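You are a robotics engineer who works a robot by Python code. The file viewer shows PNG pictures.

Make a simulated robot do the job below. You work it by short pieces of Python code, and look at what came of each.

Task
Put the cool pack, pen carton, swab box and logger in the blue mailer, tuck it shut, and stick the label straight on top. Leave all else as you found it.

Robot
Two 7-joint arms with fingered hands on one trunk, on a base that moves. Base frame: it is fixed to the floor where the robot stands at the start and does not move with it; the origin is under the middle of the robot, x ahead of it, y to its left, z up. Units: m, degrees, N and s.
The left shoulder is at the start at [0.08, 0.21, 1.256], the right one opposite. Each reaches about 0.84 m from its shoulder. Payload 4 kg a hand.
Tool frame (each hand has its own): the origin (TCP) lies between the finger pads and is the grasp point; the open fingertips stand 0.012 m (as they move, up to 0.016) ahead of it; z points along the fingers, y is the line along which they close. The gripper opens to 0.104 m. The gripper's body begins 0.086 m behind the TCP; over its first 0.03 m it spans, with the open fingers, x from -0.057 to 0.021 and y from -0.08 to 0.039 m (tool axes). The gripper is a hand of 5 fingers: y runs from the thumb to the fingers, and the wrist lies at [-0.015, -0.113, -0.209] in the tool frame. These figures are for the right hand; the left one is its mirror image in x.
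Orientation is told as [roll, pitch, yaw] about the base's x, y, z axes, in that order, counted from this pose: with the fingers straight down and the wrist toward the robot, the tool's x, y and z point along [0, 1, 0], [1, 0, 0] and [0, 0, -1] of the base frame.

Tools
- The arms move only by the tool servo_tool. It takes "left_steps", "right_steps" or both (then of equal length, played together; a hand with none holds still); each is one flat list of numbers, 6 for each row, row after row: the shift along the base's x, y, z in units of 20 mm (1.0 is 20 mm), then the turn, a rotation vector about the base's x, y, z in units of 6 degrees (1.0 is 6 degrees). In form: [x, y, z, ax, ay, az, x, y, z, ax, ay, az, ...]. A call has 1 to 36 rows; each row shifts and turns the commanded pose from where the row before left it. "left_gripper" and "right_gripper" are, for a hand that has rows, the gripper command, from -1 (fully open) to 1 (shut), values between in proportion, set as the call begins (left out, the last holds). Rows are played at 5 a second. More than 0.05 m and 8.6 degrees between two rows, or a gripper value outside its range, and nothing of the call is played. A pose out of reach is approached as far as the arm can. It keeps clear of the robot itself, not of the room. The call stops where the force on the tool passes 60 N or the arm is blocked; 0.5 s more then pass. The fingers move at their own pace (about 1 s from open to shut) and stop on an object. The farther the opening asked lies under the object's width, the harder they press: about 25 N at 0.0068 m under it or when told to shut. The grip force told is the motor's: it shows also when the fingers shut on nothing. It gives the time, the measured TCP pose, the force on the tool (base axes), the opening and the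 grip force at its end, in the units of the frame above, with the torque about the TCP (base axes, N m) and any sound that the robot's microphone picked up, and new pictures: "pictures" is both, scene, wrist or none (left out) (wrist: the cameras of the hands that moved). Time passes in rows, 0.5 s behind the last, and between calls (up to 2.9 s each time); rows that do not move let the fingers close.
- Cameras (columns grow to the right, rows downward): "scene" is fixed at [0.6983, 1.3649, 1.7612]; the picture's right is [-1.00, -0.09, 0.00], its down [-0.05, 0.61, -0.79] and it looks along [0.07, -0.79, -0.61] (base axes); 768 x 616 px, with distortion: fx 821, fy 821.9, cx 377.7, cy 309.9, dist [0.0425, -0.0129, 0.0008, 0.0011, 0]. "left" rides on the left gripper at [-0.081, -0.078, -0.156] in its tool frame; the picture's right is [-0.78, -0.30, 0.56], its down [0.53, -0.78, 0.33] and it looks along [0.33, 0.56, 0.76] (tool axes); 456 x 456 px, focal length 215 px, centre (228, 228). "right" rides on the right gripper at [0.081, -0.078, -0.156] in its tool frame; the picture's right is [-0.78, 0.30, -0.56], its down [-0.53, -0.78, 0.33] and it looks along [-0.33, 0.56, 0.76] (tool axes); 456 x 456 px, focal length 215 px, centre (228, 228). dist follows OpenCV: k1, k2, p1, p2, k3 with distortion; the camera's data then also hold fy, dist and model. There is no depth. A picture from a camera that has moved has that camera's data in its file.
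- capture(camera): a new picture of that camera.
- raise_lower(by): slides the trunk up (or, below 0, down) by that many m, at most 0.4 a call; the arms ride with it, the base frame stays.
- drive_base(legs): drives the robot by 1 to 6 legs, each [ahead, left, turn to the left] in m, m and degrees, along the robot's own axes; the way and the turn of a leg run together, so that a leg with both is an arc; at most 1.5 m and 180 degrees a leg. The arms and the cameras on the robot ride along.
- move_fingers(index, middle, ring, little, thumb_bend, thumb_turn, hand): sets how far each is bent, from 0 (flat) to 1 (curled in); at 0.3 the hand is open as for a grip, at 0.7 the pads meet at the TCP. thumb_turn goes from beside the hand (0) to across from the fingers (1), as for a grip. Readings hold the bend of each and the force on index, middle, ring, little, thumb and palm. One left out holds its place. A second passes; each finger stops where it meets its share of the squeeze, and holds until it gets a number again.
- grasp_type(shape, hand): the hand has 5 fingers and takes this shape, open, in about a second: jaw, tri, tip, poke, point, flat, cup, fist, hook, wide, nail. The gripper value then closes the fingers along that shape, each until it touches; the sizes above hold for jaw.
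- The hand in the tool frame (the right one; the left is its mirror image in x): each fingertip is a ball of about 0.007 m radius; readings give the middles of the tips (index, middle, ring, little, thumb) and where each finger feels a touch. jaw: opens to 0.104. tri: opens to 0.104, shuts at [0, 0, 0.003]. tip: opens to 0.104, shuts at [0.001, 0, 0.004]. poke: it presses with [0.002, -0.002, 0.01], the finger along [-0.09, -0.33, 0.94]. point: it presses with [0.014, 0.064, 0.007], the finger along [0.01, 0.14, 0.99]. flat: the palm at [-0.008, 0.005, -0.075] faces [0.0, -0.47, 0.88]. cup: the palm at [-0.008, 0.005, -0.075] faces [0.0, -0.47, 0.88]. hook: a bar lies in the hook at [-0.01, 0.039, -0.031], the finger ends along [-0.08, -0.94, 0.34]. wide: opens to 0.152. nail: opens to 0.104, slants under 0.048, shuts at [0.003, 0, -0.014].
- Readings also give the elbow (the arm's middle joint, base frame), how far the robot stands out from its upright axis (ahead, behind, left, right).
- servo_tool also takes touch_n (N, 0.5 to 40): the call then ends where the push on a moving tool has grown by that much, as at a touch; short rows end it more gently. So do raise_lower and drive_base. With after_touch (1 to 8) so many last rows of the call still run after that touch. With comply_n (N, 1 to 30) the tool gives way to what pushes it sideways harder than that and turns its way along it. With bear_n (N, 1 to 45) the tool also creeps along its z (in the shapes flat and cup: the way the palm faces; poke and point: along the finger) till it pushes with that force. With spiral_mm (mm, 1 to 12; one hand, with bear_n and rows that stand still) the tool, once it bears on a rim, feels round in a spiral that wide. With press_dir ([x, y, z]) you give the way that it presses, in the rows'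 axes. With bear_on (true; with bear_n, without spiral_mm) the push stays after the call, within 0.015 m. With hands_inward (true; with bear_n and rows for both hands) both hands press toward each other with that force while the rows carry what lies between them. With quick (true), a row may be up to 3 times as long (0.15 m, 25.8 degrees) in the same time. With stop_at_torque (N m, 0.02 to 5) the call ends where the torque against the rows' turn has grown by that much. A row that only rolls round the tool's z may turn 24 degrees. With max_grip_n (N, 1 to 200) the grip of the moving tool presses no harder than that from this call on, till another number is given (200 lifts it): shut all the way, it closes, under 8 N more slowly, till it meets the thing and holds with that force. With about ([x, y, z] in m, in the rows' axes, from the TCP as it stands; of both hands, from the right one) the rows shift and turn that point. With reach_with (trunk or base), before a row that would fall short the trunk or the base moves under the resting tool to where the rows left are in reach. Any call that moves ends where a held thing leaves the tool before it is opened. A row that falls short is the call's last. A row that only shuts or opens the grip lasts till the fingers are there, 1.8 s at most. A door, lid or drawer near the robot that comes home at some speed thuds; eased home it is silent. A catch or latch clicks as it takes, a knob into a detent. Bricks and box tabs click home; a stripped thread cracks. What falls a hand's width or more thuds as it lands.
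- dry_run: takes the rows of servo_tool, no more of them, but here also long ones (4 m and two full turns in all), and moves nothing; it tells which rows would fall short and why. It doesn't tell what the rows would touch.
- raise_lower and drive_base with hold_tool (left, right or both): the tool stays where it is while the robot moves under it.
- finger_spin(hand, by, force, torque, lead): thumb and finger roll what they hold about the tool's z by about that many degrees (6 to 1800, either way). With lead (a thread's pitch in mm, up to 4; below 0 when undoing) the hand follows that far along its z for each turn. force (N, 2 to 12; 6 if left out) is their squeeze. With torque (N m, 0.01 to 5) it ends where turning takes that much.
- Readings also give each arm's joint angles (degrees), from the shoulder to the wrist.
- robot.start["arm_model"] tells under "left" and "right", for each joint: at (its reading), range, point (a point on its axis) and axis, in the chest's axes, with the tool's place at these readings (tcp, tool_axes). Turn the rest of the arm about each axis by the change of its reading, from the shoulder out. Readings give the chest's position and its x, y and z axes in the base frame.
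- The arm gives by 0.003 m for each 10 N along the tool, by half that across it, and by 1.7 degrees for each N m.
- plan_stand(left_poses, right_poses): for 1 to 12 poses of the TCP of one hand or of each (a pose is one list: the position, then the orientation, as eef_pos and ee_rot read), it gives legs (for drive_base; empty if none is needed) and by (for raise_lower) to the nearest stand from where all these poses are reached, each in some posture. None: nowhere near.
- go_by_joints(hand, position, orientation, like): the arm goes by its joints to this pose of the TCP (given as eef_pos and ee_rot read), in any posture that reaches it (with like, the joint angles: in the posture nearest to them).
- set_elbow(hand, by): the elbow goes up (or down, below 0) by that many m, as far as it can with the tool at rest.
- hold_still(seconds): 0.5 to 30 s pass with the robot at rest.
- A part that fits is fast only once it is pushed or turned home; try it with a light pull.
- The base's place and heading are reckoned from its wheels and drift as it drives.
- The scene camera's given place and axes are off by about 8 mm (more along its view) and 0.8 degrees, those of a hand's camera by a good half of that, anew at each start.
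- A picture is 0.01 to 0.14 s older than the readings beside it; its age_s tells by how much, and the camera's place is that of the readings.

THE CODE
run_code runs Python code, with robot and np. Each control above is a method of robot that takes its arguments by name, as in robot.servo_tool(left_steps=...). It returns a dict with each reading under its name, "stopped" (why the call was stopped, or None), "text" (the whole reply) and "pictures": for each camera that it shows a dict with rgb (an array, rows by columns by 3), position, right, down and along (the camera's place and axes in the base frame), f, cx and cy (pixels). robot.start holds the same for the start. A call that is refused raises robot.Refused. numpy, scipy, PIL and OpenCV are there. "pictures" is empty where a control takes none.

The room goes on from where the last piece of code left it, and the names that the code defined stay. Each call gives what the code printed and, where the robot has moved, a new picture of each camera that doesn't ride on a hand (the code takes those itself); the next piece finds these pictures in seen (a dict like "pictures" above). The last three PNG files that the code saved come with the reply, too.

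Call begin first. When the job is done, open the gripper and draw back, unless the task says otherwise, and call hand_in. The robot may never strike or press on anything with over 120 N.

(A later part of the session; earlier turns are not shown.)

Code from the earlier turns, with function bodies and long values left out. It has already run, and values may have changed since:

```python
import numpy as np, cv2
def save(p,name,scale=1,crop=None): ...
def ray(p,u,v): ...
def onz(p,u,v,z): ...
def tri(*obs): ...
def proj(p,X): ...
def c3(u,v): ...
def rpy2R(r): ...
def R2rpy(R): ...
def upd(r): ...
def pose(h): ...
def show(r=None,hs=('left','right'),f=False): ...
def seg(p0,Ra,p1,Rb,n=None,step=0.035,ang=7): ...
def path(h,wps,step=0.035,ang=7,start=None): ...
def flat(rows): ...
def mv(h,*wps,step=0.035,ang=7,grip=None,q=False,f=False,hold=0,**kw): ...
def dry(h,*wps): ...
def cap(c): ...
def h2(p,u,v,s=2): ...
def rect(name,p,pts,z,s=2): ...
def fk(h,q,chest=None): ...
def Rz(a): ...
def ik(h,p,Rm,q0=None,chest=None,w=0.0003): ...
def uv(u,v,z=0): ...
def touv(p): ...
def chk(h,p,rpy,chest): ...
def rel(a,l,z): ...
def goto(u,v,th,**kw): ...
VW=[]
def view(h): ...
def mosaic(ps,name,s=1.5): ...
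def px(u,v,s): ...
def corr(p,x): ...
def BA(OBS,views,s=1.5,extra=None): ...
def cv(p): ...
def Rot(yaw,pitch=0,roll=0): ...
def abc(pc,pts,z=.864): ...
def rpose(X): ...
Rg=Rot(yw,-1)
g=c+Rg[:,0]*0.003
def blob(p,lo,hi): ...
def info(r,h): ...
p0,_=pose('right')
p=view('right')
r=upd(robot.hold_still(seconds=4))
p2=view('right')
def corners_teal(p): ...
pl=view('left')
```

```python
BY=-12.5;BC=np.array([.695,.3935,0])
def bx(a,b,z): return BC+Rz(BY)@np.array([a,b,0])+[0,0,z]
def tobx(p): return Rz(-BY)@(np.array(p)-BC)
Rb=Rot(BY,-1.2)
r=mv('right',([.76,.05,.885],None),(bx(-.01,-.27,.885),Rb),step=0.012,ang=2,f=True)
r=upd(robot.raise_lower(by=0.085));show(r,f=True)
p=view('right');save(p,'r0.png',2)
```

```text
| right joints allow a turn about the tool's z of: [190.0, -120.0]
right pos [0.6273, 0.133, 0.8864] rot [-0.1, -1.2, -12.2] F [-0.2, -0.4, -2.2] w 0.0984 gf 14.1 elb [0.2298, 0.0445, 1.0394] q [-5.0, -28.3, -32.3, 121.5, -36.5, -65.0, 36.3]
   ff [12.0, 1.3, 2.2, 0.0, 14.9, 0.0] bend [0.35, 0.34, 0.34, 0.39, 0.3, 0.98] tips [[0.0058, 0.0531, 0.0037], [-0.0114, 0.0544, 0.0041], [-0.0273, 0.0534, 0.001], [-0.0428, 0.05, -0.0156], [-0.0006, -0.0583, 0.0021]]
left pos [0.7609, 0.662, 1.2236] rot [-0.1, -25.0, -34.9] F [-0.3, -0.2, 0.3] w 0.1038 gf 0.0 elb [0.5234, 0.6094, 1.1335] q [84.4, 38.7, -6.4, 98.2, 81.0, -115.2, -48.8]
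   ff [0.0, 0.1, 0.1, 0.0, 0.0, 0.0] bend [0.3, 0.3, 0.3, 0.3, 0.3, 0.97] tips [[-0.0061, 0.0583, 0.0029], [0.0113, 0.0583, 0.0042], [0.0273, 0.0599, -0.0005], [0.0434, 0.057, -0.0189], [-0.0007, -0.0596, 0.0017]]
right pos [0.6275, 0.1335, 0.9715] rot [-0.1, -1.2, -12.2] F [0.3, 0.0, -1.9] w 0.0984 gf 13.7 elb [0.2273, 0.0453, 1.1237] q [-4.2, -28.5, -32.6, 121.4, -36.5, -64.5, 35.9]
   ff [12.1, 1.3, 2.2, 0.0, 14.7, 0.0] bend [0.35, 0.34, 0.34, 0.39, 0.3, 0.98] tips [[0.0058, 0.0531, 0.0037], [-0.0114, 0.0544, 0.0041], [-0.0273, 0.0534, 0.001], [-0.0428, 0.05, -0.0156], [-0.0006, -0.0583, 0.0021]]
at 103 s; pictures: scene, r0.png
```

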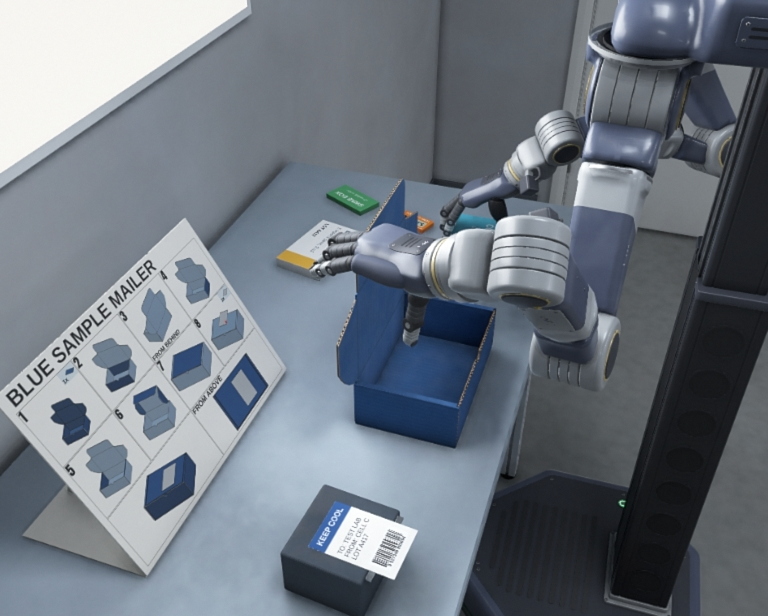

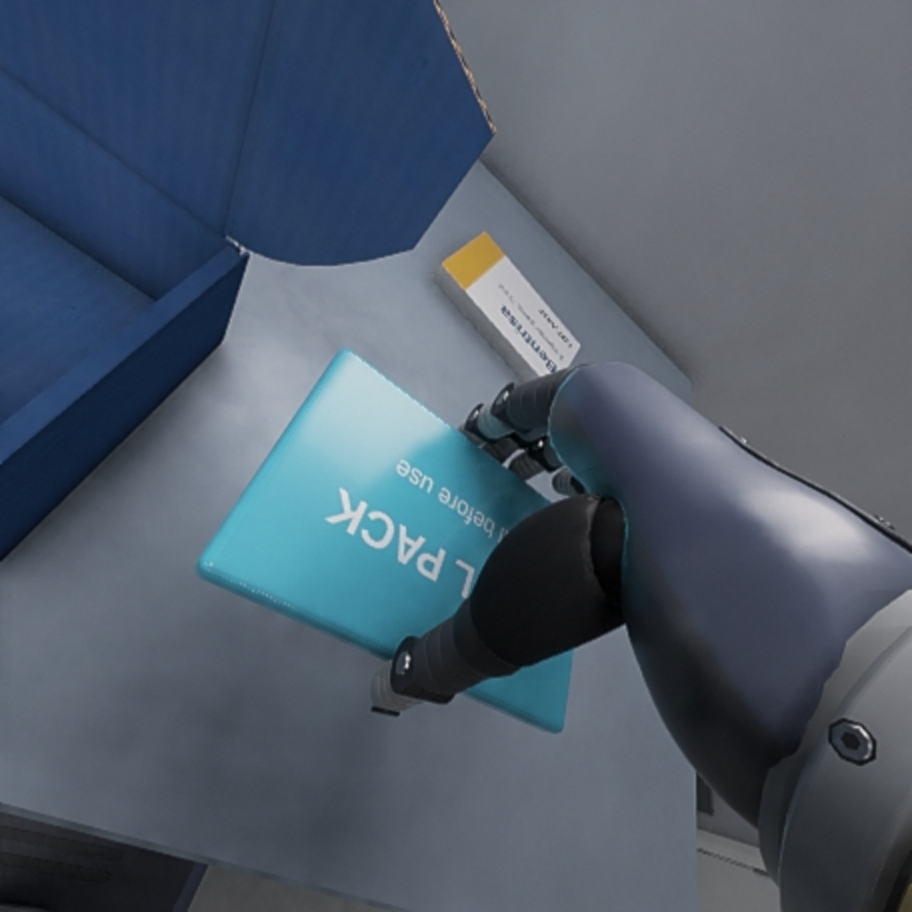

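```python
pc=cv(VW[-1])
for q,z in [((249,255),.93),((0,465),.93),((0,424),.93),((221,341),.85),((0,562),.85),((158,299),.853),((0,194),.853)]: print(q,tobx(onz(*h2(pc,*q),z)))
print('corner',tobx(tri(h2(pc,249,255),h2(cv(VW[7]),266,143))[0]))
dry('right',(bx(-.01,0,.965),Rb),(bx(-.002,0,.87),Rb))
r=mv('right',(bx(-.012,-.005,.965),Rb),step=0.014,f=True)
p=view('right');save(p,'r.png',2)
pl=view('left');save(pl,'l.png',2)
```

```text
(249, 255) [ 0.0906 -0.1258  0.93  ]
(0, 465) [-0.0536 -0.1253  0.93  ]
(0, 424) [-0.042  -0.1159  0.93  ]
(221, 341) [ 0.0876 -0.1258  0.85  ]
(0, 562) [-0.0745 -0.1266  0.85  ]
(158, 299) [ 0.0854 -0.0853  0.853 ]
(0, 194) [0.0845 0.0023 0.853 ]
corner [ 0.0825 -0.1294  0.9376]
every row is in reach
right fingertips at the last pose, as now bent (base frame): [[0.747, 0.388, 0.867], [0.744, 0.371, 0.867], [0.74, 0.356, 0.87], [0.732, 0.341, 0.886], [0.636, 0.407, 0.866]]
  | right joints allow a turn about the tool's z of: [100.0, -210.0]
right pos [0.6835, 0.3915, 0.9653] rot [0.2, -1.5, -12.8] F [0.2, 0.1, -2.1] w 0.0983 gf 13.8 elb [0.5368, 0.1034, 1.1287] q [-41.1, 35.7, -57.3, 74.4, -9.0, -97.6, 92.3]
   ff [11.5, 1.1, 2.0, 0.0, 14.1, 0.1] bend [0.35, 0.34, 0.34, 0.39, 0.33, 0.98] tips [[0.0058, 0.0531, 0.0037], [-0.0105, 0.0533, 0.0041], [-0.0273, 0.0534, 0.001], [-0.0428, 0.05, -0.0156], [-0.0006, -0.0583, 0.0021]]
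at 107 s; pictures: scene, r.png, l.png
```

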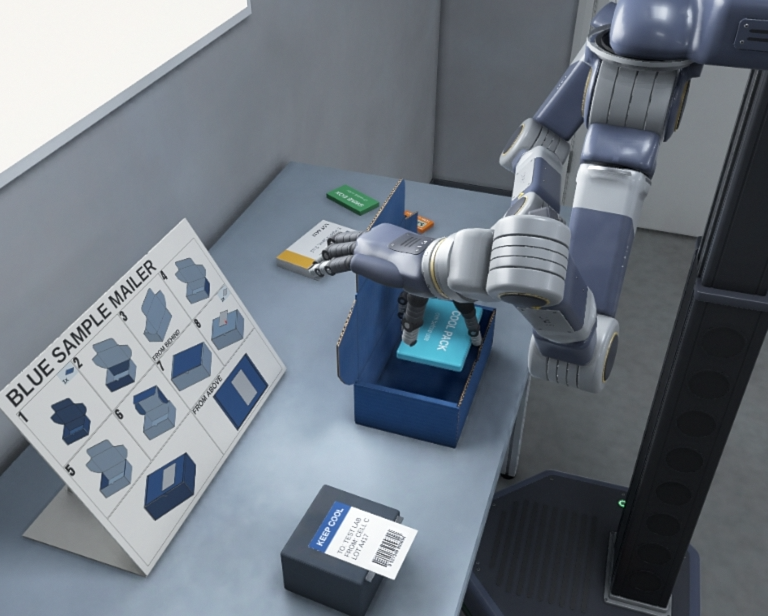

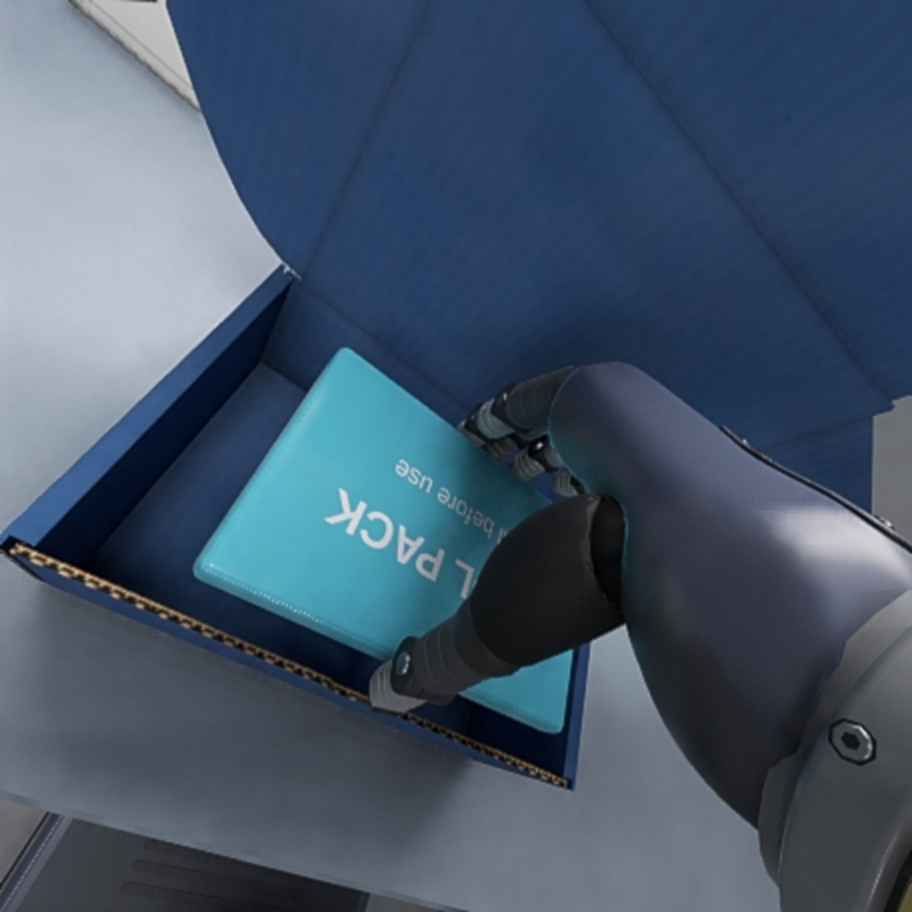

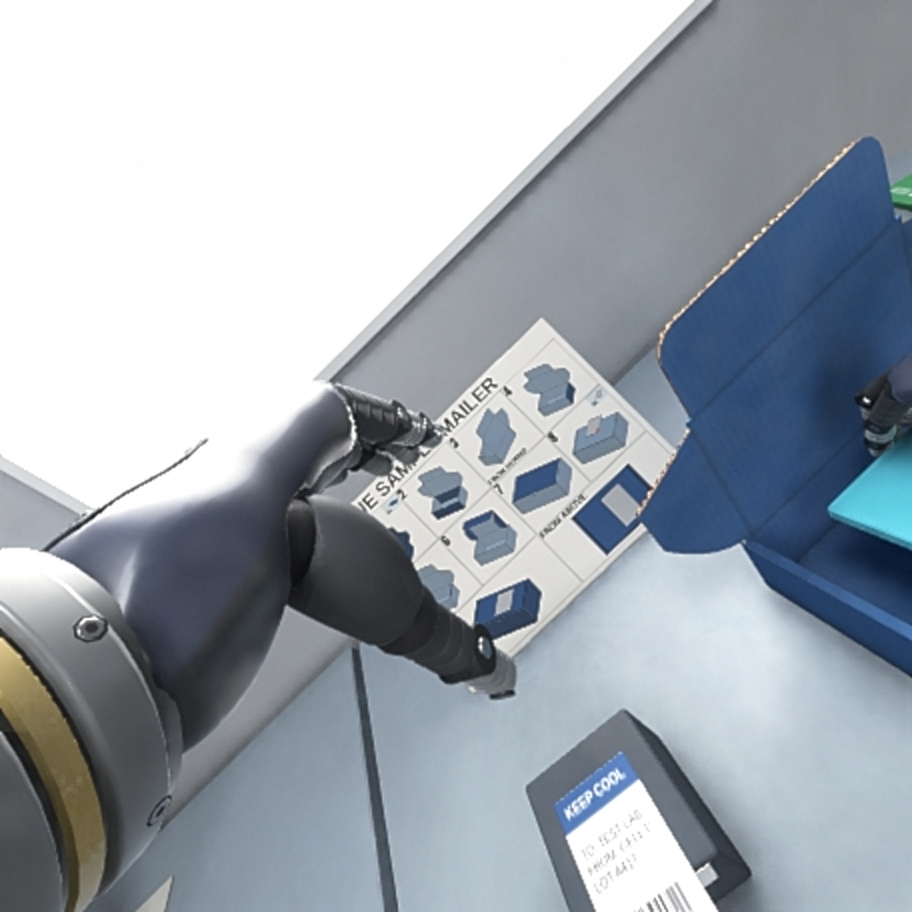

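```python
pc=cv(VW[-1])
for z in (.93,.935):
  print(z)
  for n,q in [('BL out',(281,263)),('BL in',(294,280)),('FL out',(0,540)),('FL in',(35,546)),('FR out',(574,789)),('FR in',(563,777)),('R out',(590,650)),('front',(370,700))]: print(n,tobx(onz(*h2(pc,*q),z)))
print('floor BL',tobx(onz(*h2(pc,260,361),.853)),tobx(onz(*h2(pc,98,553),.853)))
for q in [(345,348),(196,572),(563,730)]: print('pack',tobx(onz(*h2(pc,*q),.9653+.003)))
print(tobx(tri(h2(pc,281,263),h2(cv(VW[-1]),746,541))[0]))
```

```text
0.93
BL out [-5.6047  0.4193  0.93  ]
BL in [-11.1227   0.5306   0.93  ]
FL out [-5.3232 -3.6278  0.93  ]
FL in [-14.9366 -10.5253   0.93  ]
FR out [0.0493 0.3784 0.93  ]
FR in [0.0619 0.3817 0.93  ]
R out [0.1269 0.2932 0.93  ]
front [0.3034 0.5673 0.93  ]
0.935
BL out [-5.5367  0.4172  0.935 ]
BL in [-10.9858   0.5272   0.935 ]
FL out [-5.2587 -3.5793  0.935 ]
FL in [-14.7521 -10.3908   0.935 ]
FR out [0.0468 0.3769 0.935 ]
FR in [0.0593 0.3801 0.935 ]
R out [0.1234 0.2927 0.935 ]
front [0.2978 0.5633 0.935 ]
floor BL [19.388   3.0704  0.853 ] [7.1437 5.2135 0.853 ]
pack [2.7367 0.2507 0.9683]
pack [1.3464 1.1672 0.9683]
pack [0.0671 0.3496 0.9683]
[-0.1513  0.2526  1.3306]
at 107 s; pictures: none, as the robot has not moved
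```

```python
pc=cv(VW[-2])
for z in (.93,.935):
  print(z)
  for n,q in [('BL out',(281,263)),('BL in',(294,280)),('FL out',(0,540)),('FL in',(35,546)),('FR out',(574,789)),('FR in',(563,777)),('R out',(590,650)),('front',(370,700))]: print(n,tobx(onz(*h2(pc,*q),z)))
print('floor BL',tobx(onz(*h2(pc,260,361),.853)),tobx(onz(*h2(pc,98,553),.853)))
for q in [(345,348),(196,572),(563,730)]: print('pack',tobx(onz(*h2(pc,*q),.9653+.003)))
print(tobx(tri(h2(pc,281,263),h2(cv(VW[-1]),746,541))[0]))
```

```text
0.93
BL out [0.0967 0.1224 0.93  ]
BL in [0.0924 0.1122 0.93  ]
FL out [-0.0734  0.1217  0.93  ]
FL in [-0.0711  0.1134  0.93  ]
FR out [-0.0762 -0.1422  0.93  ]
FR in [-0.0732 -0.1334  0.93  ]
R out [-0.0062 -0.1432  0.93  ]
front [-0.0747 -0.0168  0.93  ]
0.935
BL out [0.0918 0.121  0.935 ]
BL in [0.0876 0.1111 0.935 ]
FL out [-0.0738  0.1203  0.935 ]
FL in [-0.0716  0.1123  0.935 ]
FR out [-0.0765 -0.1366  0.935 ]
FR in [-0.0736 -0.128   0.935 ]
R out [-0.0084 -0.1376  0.935 ]
front [-0.0751 -0.0145  0.935 ]
floor BL [0.0875 0.1104 0.853 ] [-0.0558  0.1094  0.853 ]
pack [0.0414 0.0708 0.9683]
pack [-0.0646  0.0689  0.9683]
pack [-0.0606 -0.0891  0.9683]
[0.0869 0.1197 0.9399]
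at 107 s; pictures: none, as the robot has not moved
```

```python
BC=bx(.006,-.005,0)
r=mv('right',(bx(0.0,.004,.96),Rb),(bx(0.0,.004,.885),Rb),step=0.007,touch_n=5,f=True)
if not r['stopped']:
    r=mv('right',(bx(0.0,.004,.85),Rb),step=0.003,touch_n=3.5,f=True)
print(tobx(pose('right')[0]))
p=view('right');save(p,'r.png',2)
```

```text
| right joints allow a turn about the tool's z of: [60.0, -170.0]
right pos [0.6996, 0.3908, 0.8868] rot [-0.1, -1.1, -12.2] F [-0.4, 0.2, -2.3] w 0.0998 gf 13.4 elb [0.5297, 0.1068, 1.1243] q [-43.3, 33.8, -56.8, 59.7, -10.4, -83.3, 96.4]
   ff [11.1, 1.2, 2.1, 0.0, 14.0, 0.0] bend [0.34, 0.34, 0.34, 0.39, 0.33, 0.98] tips [[0.0058, 0.0531, 0.0037], [-0.0116, 0.0542, 0.004], [-0.0273, 0.0534, 0.001], [-0.0428, 0.05, -0.0156], [-0.0006, -0.0583, 0.0021]]
STOPPED: stopped in row 10 (right hand): the force on the tool changed by as much as was asked; the commanded pose now lies on the row's line, as far along as the tool got
  | right joints allow a turn about the tool's z of: [50.0, -160.0]
  | stopped in row 10 (right hand): the force on the tool changed by as much as was asked; the commanded pose now lies on the row's line, as far along as the tool got
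right pos [0.7016, 0.3907, 0.8646] rot [-0.2, -1.1, -12.2] F [0.4, -0.6, -1.3] w 0.098 gf 14.2 elb [0.5254, 0.1064, 1.1228] q [-45.0, 33.6, -56.5, 54.9, -10.6, -79.6, 98.3]
   ff [11.9, 1.2, 1.8, 0.0, 14.2, 0.0] bend [0.35, 0.34, 0.34, 0.39, 0.33, 0.98] tips [[0.0053, 0.0517, 0.0036], [-0.0106, 0.0544, 0.0032], [-0.0273, 0.0534, 0.001], [-0.0428, 0.05, -0.0156], [-0.0006, -0.0583, 0.0021]]
[0.001  0.0037 0.8646]
at 114 s; pictures: scene, r.png
```

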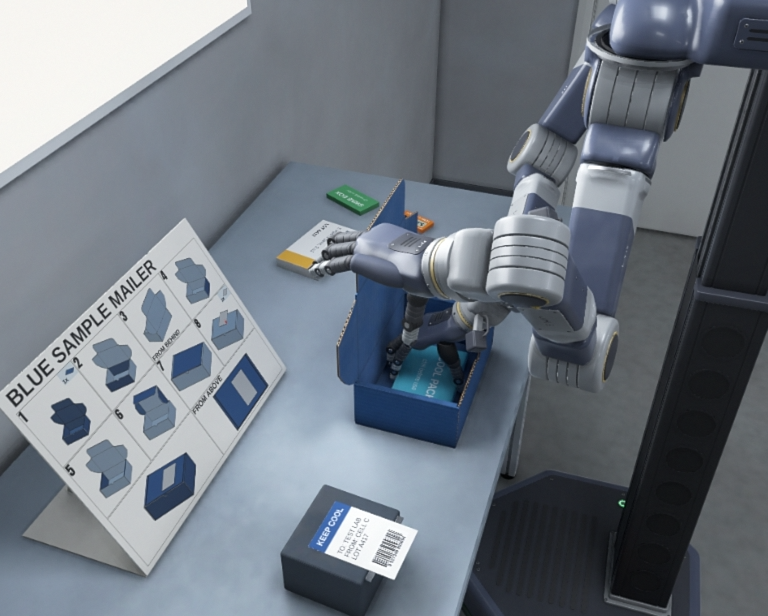

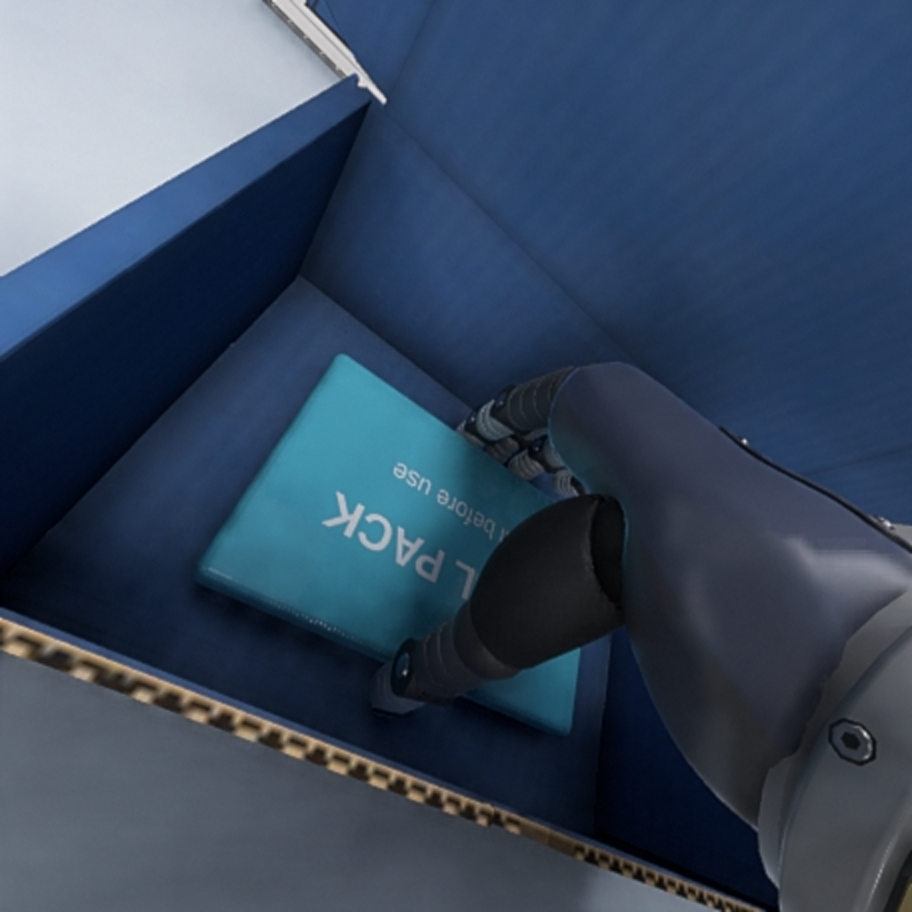

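```python
r=mv('right',hold=5,grip=-0.45,f=True)
r=mv('right',(bx(0.0,.004,.90),None),step=0.006,f=True)
r=mv('right',(bx(0.0,.004,.97),None),(bx(-.015,.004,.985),None),step=0.015,f=True)
p=view('right');save(p,'r0.png',2)
mv('right',(bx(-.02,-.30,.985),None),step=0.03)
r=upd(robot.raise_lower(by=-0.04));show(r)
mv('right',([.80,.02,.96],Rot(-25,-1)),([.92,.025,.94],None),grip=-0.65)
p=view('right');save(p,'r.png',2)
```

```text
| right joints allow a turn about the tool's z of: [50.0, -160.0]
right pos [0.7003, 0.3924, 0.8641] rot [-0.1, -1.1, -12.2] F [-0.2, 0.4, -0.2] w 0.108 gf 0.0 elb [0.5254, 0.1064, 1.1228] q [-45.1, 33.6, -56.5, 54.8, -10.6, -79.6, 98.5]
   ff [0.0, 0.1, 0.1, 0.0, 0.0, 0.0] bend [0.3, 0.28, 0.28, 0.28, 0.38, 0.97] tips [[0.0056, 0.0582, 0.0027], [-0.0114, 0.0626, 0.0021], [-0.0271, 0.0628, -0.0011], [-0.043, 0.0597, -0.0202], [-0.0003, -0.062, 0.0009]]
  | right joints allow a turn about the tool's z of: [60.0, -170.0]
right pos [0.7023, 0.3902, 0.8999] rot [-0.1, -1.1, -12.2] F [-0.6, 0.3, -0.4] w 0.1078 gf 0.1 elb [0.5295, 0.1052, 1.1239] q [-42.7, 33.9, -55.8, 62.0, -10.6, -85.1, 94.5]
   ff [0.1, 1.0, 0.1, 0.0, 0.0, 0.0] bend [0.3, 0.29, 0.28, 0.28, 0.38, 0.97] tips [[0.0056, 0.0582, 0.0027], [-0.0109, 0.0607, 0.0026], [-0.0271, 0.0628, -0.0011], [-0.043, 0.0597, -0.0202], [-0.0003, -0.062, 0.0009]]
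  | right joints allow a turn about the tool's z of: [100.0, -210.0]
right pos [0.686, 0.3953, 0.9864] rot [-0.1, -1.1, -12.2] F [-0.6, 0.9, -0.6] w 0.1079 gf 0.0 elb [0.5396, 0.1102, 1.133] q [-42.8, 36.5, -53.5, 76.0, -9.8, -100.0, 89.0]
   ff [0.1, 0.0, 0.1, 0.0, 0.0, 0.1] bend [0.3, 0.28, 0.28, 0.28, 0.38, 0.97] tips [[0.0056, 0.0582, 0.0027], [-0.0112, 0.0618, 0.002], [-0.0271, 0.0628, -0.0011], [-0.043, 0.0597, -0.0202], [-0.0003, -0.062, 0.0009]]
  | right joints allow a turn about the tool's z of: [180.0, -110.0]
right pos [0.614, 0.097, 0.9845] rot [-0.1, -1.1, -12.2] F [0.3, 0.2, -0.5] w 0.1086 gf 0.0 elb [0.2018, 0.0566, 1.1427] q [-3.9, -34.3, -24.3, 127.9, -29.7, -61.0, 26.9]
left pos [0.76, 0.6616, 1.1828] rot [0.0, -25.1, -35.0] F [0.5, 1.4, 0.0] w 0.1038 gf 0.0 elb [0.5231, 0.6131, 1.0939] q [84.3, 38.9, -6.4, 98.2, 81.1, -115.2, -48.6]
right pos [0.6141, 0.0955, 0.9455] rot [-0.1, -1.2, -12.2] F [-0.9, -0.7, -0.4] w 0.1086 gf 0.0 elb [0.2003, 0.0515, 1.1007] q [-4.2, -34.3, -23.9, 127.9, -29.6, -61.0, 27.0]
  | right joints allow a turn about the tool's z of: [80.0, -120.0]
right pos [0.9211, 0.0269, 0.9384] rot [0.0, -0.9, -25.2] F [0.3, 0.3, 1.1] w 0.1193 gf 0.1 elb [0.5221, 0.0042, 1.0709] q [-1.9, 30.8, -21.4, 71.6, -11.6, -69.6, 37.9]
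at 127 s; pictures: scene, r0.png, r.png
```

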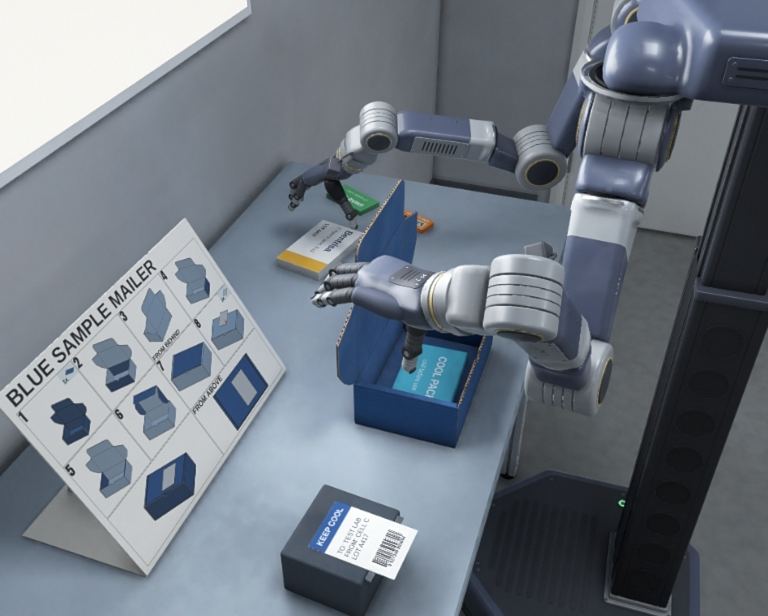

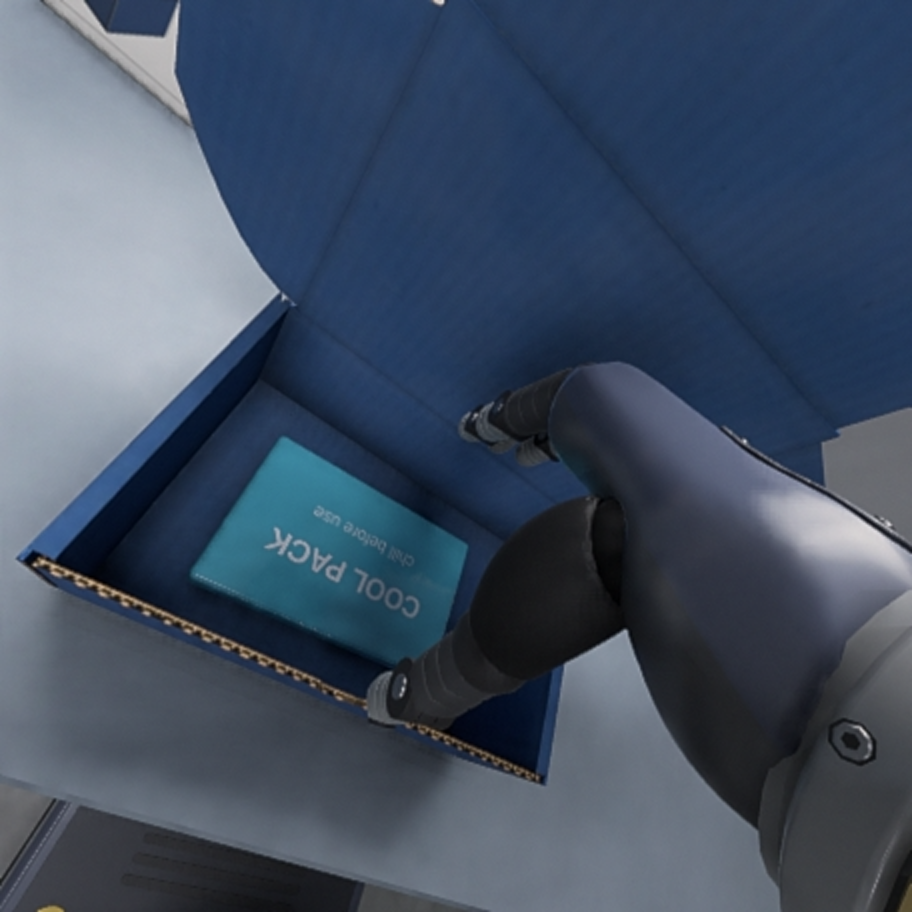

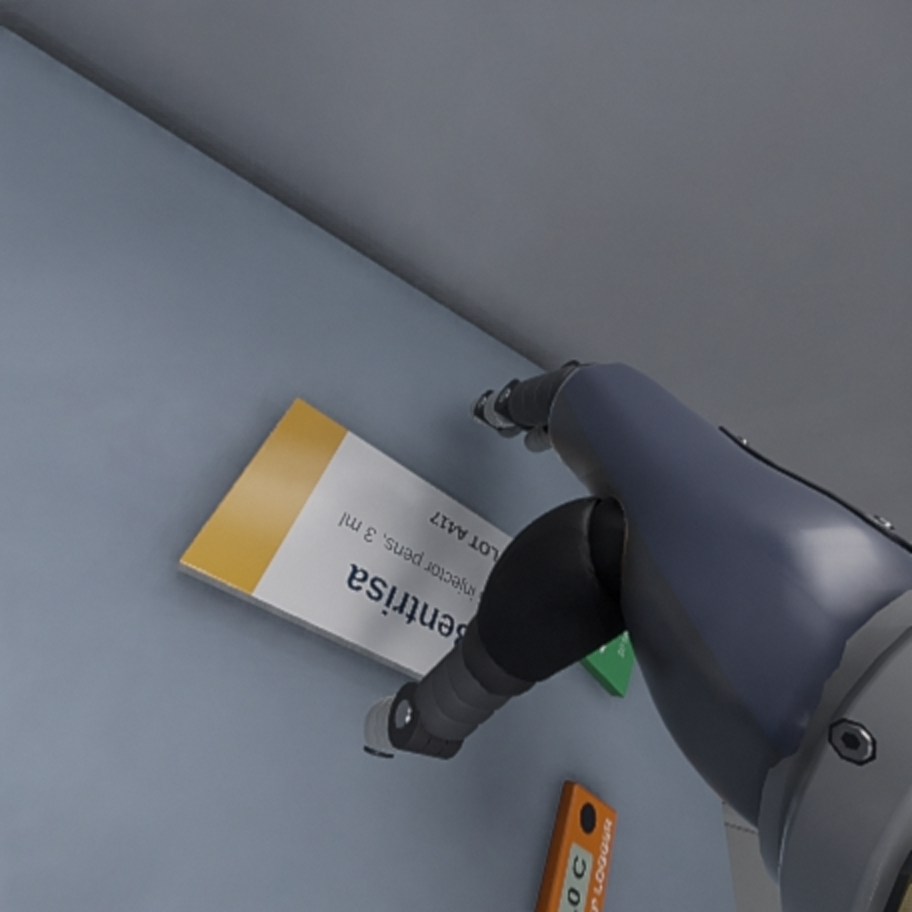

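```python
pc=cv(VW[-1]);Bq=onz(*h2(pc,180,563),.874);Aq=onz(*h2(pc,298,397),.874);E=onz(*h2(pc,420,672),.874)
d=(E-Bq)/np.linalg.norm(E-Bq);c=(Aq+Bq)/2+d*.083;yw=np.degrees(np.arctan2(d[1],d[0]))+90
print(Aq,Bq,np.linalg.norm(Aq-Bq),c,yw)
Rg=Rot(yw,-1);g=c+Rg[:,0]*0.003
mv('right',([g[0],g[1],.90],Rg),step=0.012,q=True)
r=mv('right',([g[0],g[1],.862],Rg),step=0.005,touch_n=4,f=True)
r=mv('right',hold=10,grip=-0.1,max_grip_n=12,f=True);info(r,'right')
p0,_=pose('right')
r=mv('right',(p0+[0,0,.015],None),step=0.003,hold=4,f=True);info(r,'right')
p=view('right');save(p,'r.png',2)
```

```text
[1.0079 0.0769 0.874 ] [0.9154 0.1189 0.874 ] 0.10160305663525196 [0.9274 0.0223 0.874 ] -24.36121078105738
  | right joints allow a turn about the tool's z of: [70.0, -100.0]
right pos [0.9264, 0.0245, 0.8621] rot [0.4, -0.9, -24.1] F [-0.4, 0.1, 0.0] w 0.1193 gf 0.1 elb [0.514, 0.01, 1.0699] q [-2.3, 29.4, -21.5, 59.0, -13.1, -55.5, 41.0]
   ff [0.1, 0.0, 0.0, 0.0, 0.0, 0.1] bend [0.23, 0.24, 0.23, 0.18, 0.0, 1.0] tips [[0.0051, 0.068, -0.0013], [-0.0111, 0.0705, -0.0013], [-0.0276, 0.0695, -0.0059], [-0.0427, 0.0648, -0.0254], [0.0002, -0.0695, -0.0033]]
  | right joints allow a turn about the tool's z of: [70.0, -100.0]
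right pos [0.9264, 0.0246, 0.8621] rot [0.3, -0.8, -24.1] F [1.3, 0.7, 0.7] w 0.088 gf 11.8 elb [0.5143, 0.0075, 1.0696] q [-2.3, 29.5, -21.4, 58.9, -13.0, -55.6, 40.8]
   ff [8.5, 1.4, 1.9, 0.0, 11.4, 0.1] bend [0.37, 0.36, 0.37, 0.4, 0.36, 0.98] tips [[0.0059, 0.0515, 0.0032], [-0.0108, 0.0521, 0.0039], [-0.028, 0.0515, 0.0005], [-0.0423, 0.0473, -0.014], [0.0003, -0.0579, 0.0013]]
   mean [0.23, 0.12, 0.48] torque [0.03, 0.01, 0.03] touch [[0.0062, 0.0457, 0.001], [-0.0112, 0.0449, 0.0047], [-0.028, 0.0463, 0.0001], None, [0.0007, -0.0532, -0.0084]]
  | right joints allow a turn about the tool's z of: [70.0, -100.0]
right pos [0.9265, 0.0253, 0.8778] rot [0.4, -0.9, -24.1] F [-0.1, 0.7, -1.0] w 0.088 gf 12.6 elb [0.5143, 0.0075, 1.0696] q [-2.1, 29.5, -21.2, 61.6, -12.6, -58.1, 39.8]
   ff [8.2, 1.3, 1.8, 0.0, 11.4, 0.0] bend [0.37, 0.36, 0.37, 0.4, 0.36, 0.98] tips [[0.0059, 0.0515, 0.0032], [-0.0108, 0.0521, 0.0039], [-0.028, 0.0515, 0.0005], [-0.0423, 0.0473, -0.014], [-0.0003, -0.0601, 0.0008]]
   mean [-0.11, -0.15, -1.38] torque [0.01, 0.0, -0.04] touch [[0.0061, 0.0456, 0.0016], [-0.0114, 0.0454, 0.0039], [-0.0277, 0.0449, 0.0], None, [-0.0006, -0.0533, -0.0078]]
at 136 s; pictures: scene, r.png
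```

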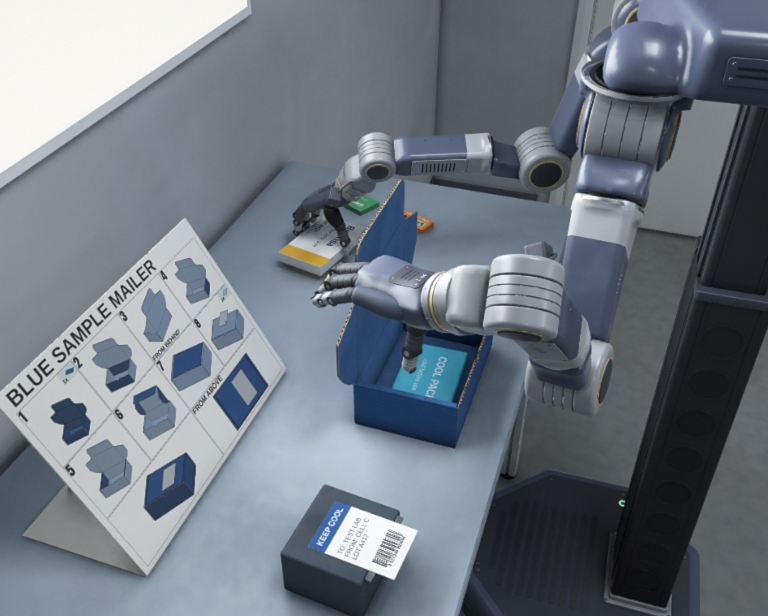

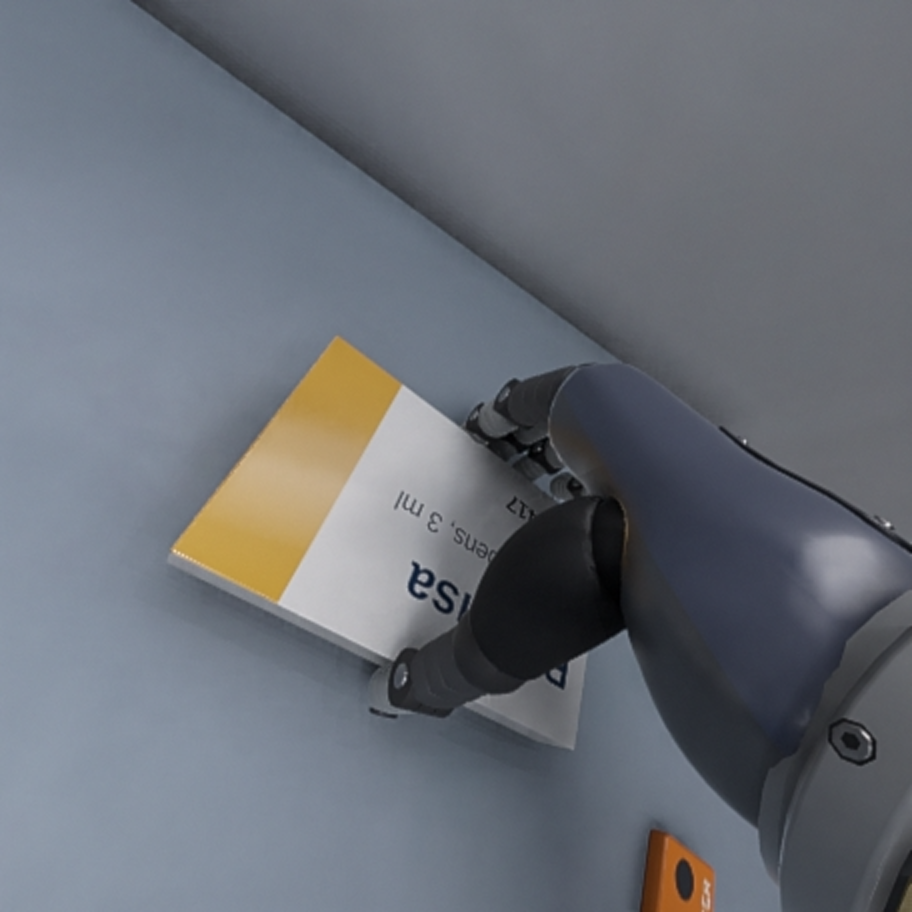

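```python
r=mv('right',([.90,.03,.895],None),([.76,.05,.895],None),(bx(-.015,-.27,.93),Rb),step=0.016,ang=2,f=True)
r=upd(robot.raise_lower(by=0.045));show(r,('right',),f=True)
r=mv('right',(bx(-.012,0,.975),Rb),(bx(0.001,.004,.965),Rb),step=0.016,f=True)
p=view('right');save(p,'r0.png',2)
r=mv('right',(bx(0.002,.004,.895),Rb),step=0.007,touch_n=5,f=True)
if not r['stopped']:
    r=mv('right',(bx(0.002,.004,.87),Rb),step=0.003,touch_n=3.5,f=True)
print(tobx(pose('right')[0]))
p=view('right');save(p,'r.png',2)
```

```text
| right joints allow a turn about the tool's z of: [50.0, -120.0]
right pos [0.6269, 0.1271, 0.9314] rot [-0.3, -1.2, -12.6] F [0.4, -0.5, -1.4] w 0.0886 gf 12.0 elb [0.226, 0.0451, 1.0851] q [-5.9, -28.6, -30.4, 122.1, -35.7, -64.9, 35.8]
   ff [8.0, 1.4, 1.0, 0.0, 10.2, 0.1] bend [0.37, 0.36, 0.36, 0.4, 0.36, 0.97] tips [[0.0057, 0.0512, 0.0044], [-0.0108, 0.0521, 0.0039], [-0.0267, 0.0502, 0.0007], [-0.0423, 0.0473, -0.014], [-0.0003, -0.0601, 0.0008]]
right pos [0.6246, 0.1249, 0.9751] rot [-0.3, -1.0, -12.7] F [0.2, 0.8, -1.0] w 0.0895 gf 11.9 elb [0.2273, 0.0431, 1.1285] q [-5.7, -28.7, -30.3, 122.2, -35.5, -64.8, 35.5]
   ff [8.0, 1.6, 1.3, 0.1, 10.5, 0.0] bend [0.37, 0.36, 0.37, 0.4, 0.36, 0.98] tips [[0.0057, 0.0512, 0.0044], [-0.0112, 0.0509, 0.0051], [-0.0274, 0.0514, -0.0002], [-0.0423, 0.0473, -0.014], [-0.0003, -0.0601, 0.0008]]
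  | right joints allow a turn about the tool's z of: [80.0, -190.0]
right pos [0.7033, 0.3918, 0.9657] rot [0.2, -1.3, -12.9] F [0.0, -1.0, -2.2] w 0.0888 gf 12.1 elb [0.5406, 0.1049, 1.1353] q [-41.3, 36.6, -54.8, 71.0, -9.3, -94.5, 90.3]
   ff [8.1, 1.5, 1.3, 0.0, 10.9, 0.0] bend [0.37, 0.36, 0.37, 0.4, 0.36, 0.98] tips [[0.0049, 0.0515, 0.0038], [-0.0112, 0.0509, 0.0051], [-0.0284, 0.0515, 0.0007], [-0.0423, 0.0473, -0.014], [-0.0003, -0.0601, 0.0008]]
  | right joints allow a turn about the tool's z of: [60.0, -170.0]
right pos [0.7018, 0.3905, 0.8945] rot [0.0, -1.4, -12.2] F [-0.7, 0.5, -0.8] w 0.088 gf 12.1 elb [0.529, 0.1031, 1.1262] q [-43.5, 33.4, -55.3, 60.2, -11.4, -83.4, 95.3]
   ff [8.2, 1.7, 2.8, 0.0, 12.9, 0.0] bend [0.37, 0.35, 0.37, 0.4, 0.36, 0.98] tips [[0.006, 0.0515, 0.0023], [-0.0117, 0.0516, 0.0057], [-0.0284, 0.0515, 0.0007], [-0.0423, 0.0473, -0.014], [-0.0002, -0.0591, 0.001]]
STOPPED: stopped in row 7 (right hand): the force on the tool changed by as much as was asked; the commanded pose now lies on the row's line, as far along as the tool got
  | right joints allow a turn about the tool's z of: [50.0, -160.0]
  | stopped in row 7 (right hand): the force on the tool changed by as much as was asked; the commanded pose now lies on the row's line, as far along as the tool got
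right pos [0.703, 0.3925, 0.8809] rot [-0.1, -1.1, -12.3] F [0.4, 0.1, -0.3] w 0.0885 gf 12.0 elb [0.5253, 0.1063, 1.1247] q [-44.7, 33.4, -55.0, 57.1, -11.4, -81.2, 96.4]
   ff [8.9, 2.0, 1.7, 0.0, 12.8, 0.0] bend [0.37, 0.35, 0.36, 0.4, 0.36, 0.98] tips [[0.006, 0.0515, 0.0023], [-0.0099, 0.0519, 0.0051], [-0.0284, 0.0515, 0.0007], [-0.0423, 0.0473, -0.014], [-0.0002, -0.0591, 0.001]]
[0.002  0.0058 0.8809]
at 152 s; pictures: scene, r0.png, r.png
```

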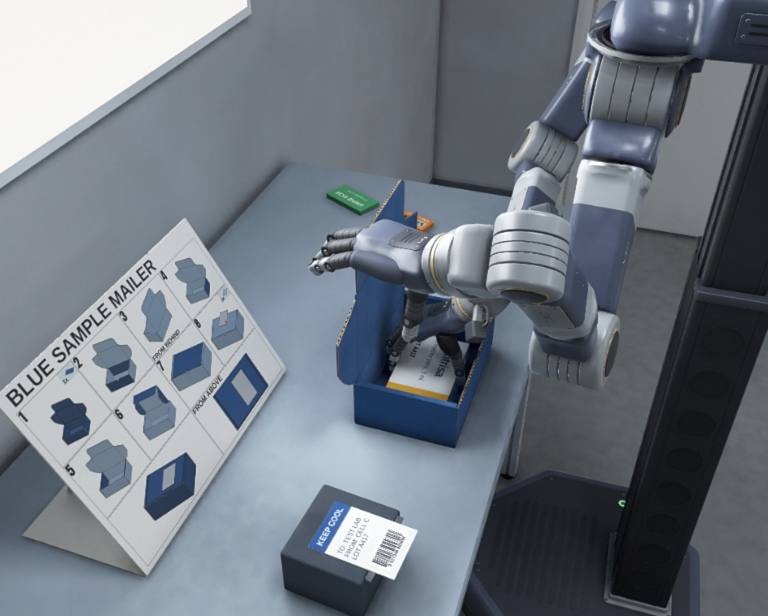

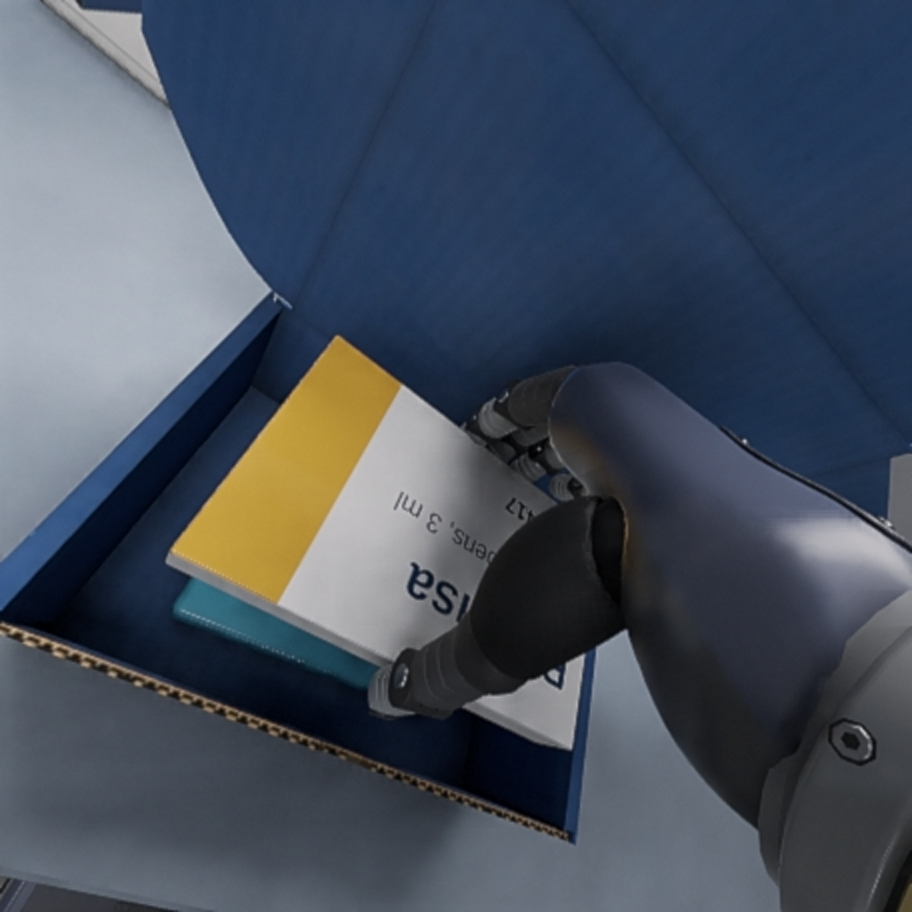

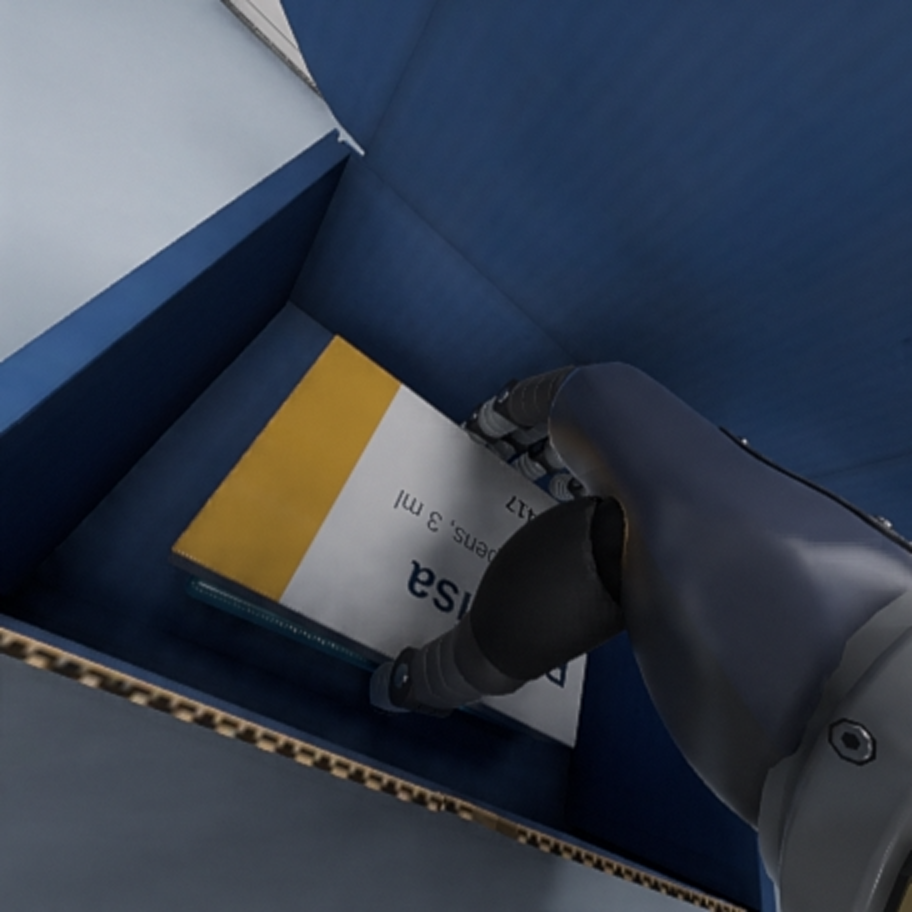

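```python
r=mv('right',hold=6,grip=-0.48,f=True)
r=mv('right',(bx(0.0,.005,.91),None),step=0.006,q=True)
r=mv('right',(bx(0.0,.004,.97),None),(bx(-.015,.004,.985),None),step=0.015)
p=view('right');save(p,'r0.png',2)
mv('right',(bx(-.02,-.30,.985),None),step=0.03,q=True)
mv('right',([.74,-.05,1.03],Rot(10)),q=True)
r=upd(robot.raise_lower(by=-0.09));show(r)
r=upd(robot.grasp_type(shape='jaw',hand='right'))
dry('right',([.884,-.178,.94],Rot(47)),([.884,-.178,.86],Rot(47)))
mv('right',([.85,-.2,.95],Rot(30)))
p=view('right');save(p,'r.png',2)
```

```text
| right joints allow a turn about the tool's z of: [50.0, -160.0]
right pos [0.7028, 0.3914, 0.8813] rot [0.0, -1.2, -12.3] F [-1.4, 1.1, 0.4] w 0.1136 gf 0.0 elb [0.5253, 0.1063, 1.1247] q [-44.7, 33.4, -55.1, 57.2, -11.5, -81.2, 96.5]
   ff [0.1, 1.5, 0.0, 0.0, 0.1, 0.0] bend [0.29, 0.27, 0.28, 0.25, 0.2, 0.97] tips [[0.0058, 0.0629, 0.0001], [-0.0104, 0.0641, 0.0017], [-0.0287, 0.0634, -0.0018], [-0.0427, 0.0617, -0.0223], [0.0003, -0.0638, -0.0011]]
  | right joints allow a turn about the tool's z of: [100.0, -210.0]
right pos [0.6866, 0.3917, 0.987] rot [0.0, -1.4, -12.3] F [0.0, -0.6, -0.4] w 0.1139 gf 0.1 elb [0.5357, 0.1052, 1.1324] q [-42.8, 35.6, -52.6, 75.9, -11.0, -99.0, 88.3]
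left pos [0.7598, 0.6616, 1.1399] rot [0.0, -25.2, -34.9] F [0.6, 0.5, -0.4] w 0.1038 gf 0.0 elb [0.5225, 0.6115, 1.0489] q [84.4, 38.5, -6.3, 98.2, 81.0, -115.3, -49.0]
right pos [0.7378, -0.0514, 0.9388] rot [0.1, 0.3, 10.0] F [0.5, -0.4, -0.6] w 0.1139 gf 0.0 elb [0.4027, 0.0372, 0.9957] q [3.7, 6.3, 12.4, 110.5, 20.6, -86.5, -33.8]
every row is in reach
right fingertips at the last pose, as now bent (base frame): [[0.918, -0.131, 0.859], [0.932, -0.141, 0.858], [0.945, -0.153, 0.862], [0.954, -0.164, 0.882], [0.843, -0.221, 0.859]]
  | right joints allow a turn about the tool's z of: [180.0, -50.0]
right pos [0.8484, -0.2007, 0.9507] rot [-0.2, 0.0, 30.3] F [-0.5, 0.6, -0.2] w 0.1011 gf 0.1 elb [0.5536, -0.067, 1.0662] q [21.0, 44.6, 13.4, 60.4, 26.0, -92.3, -69.9]
at 167 s; pictures: scene, r0.png, r.png
```

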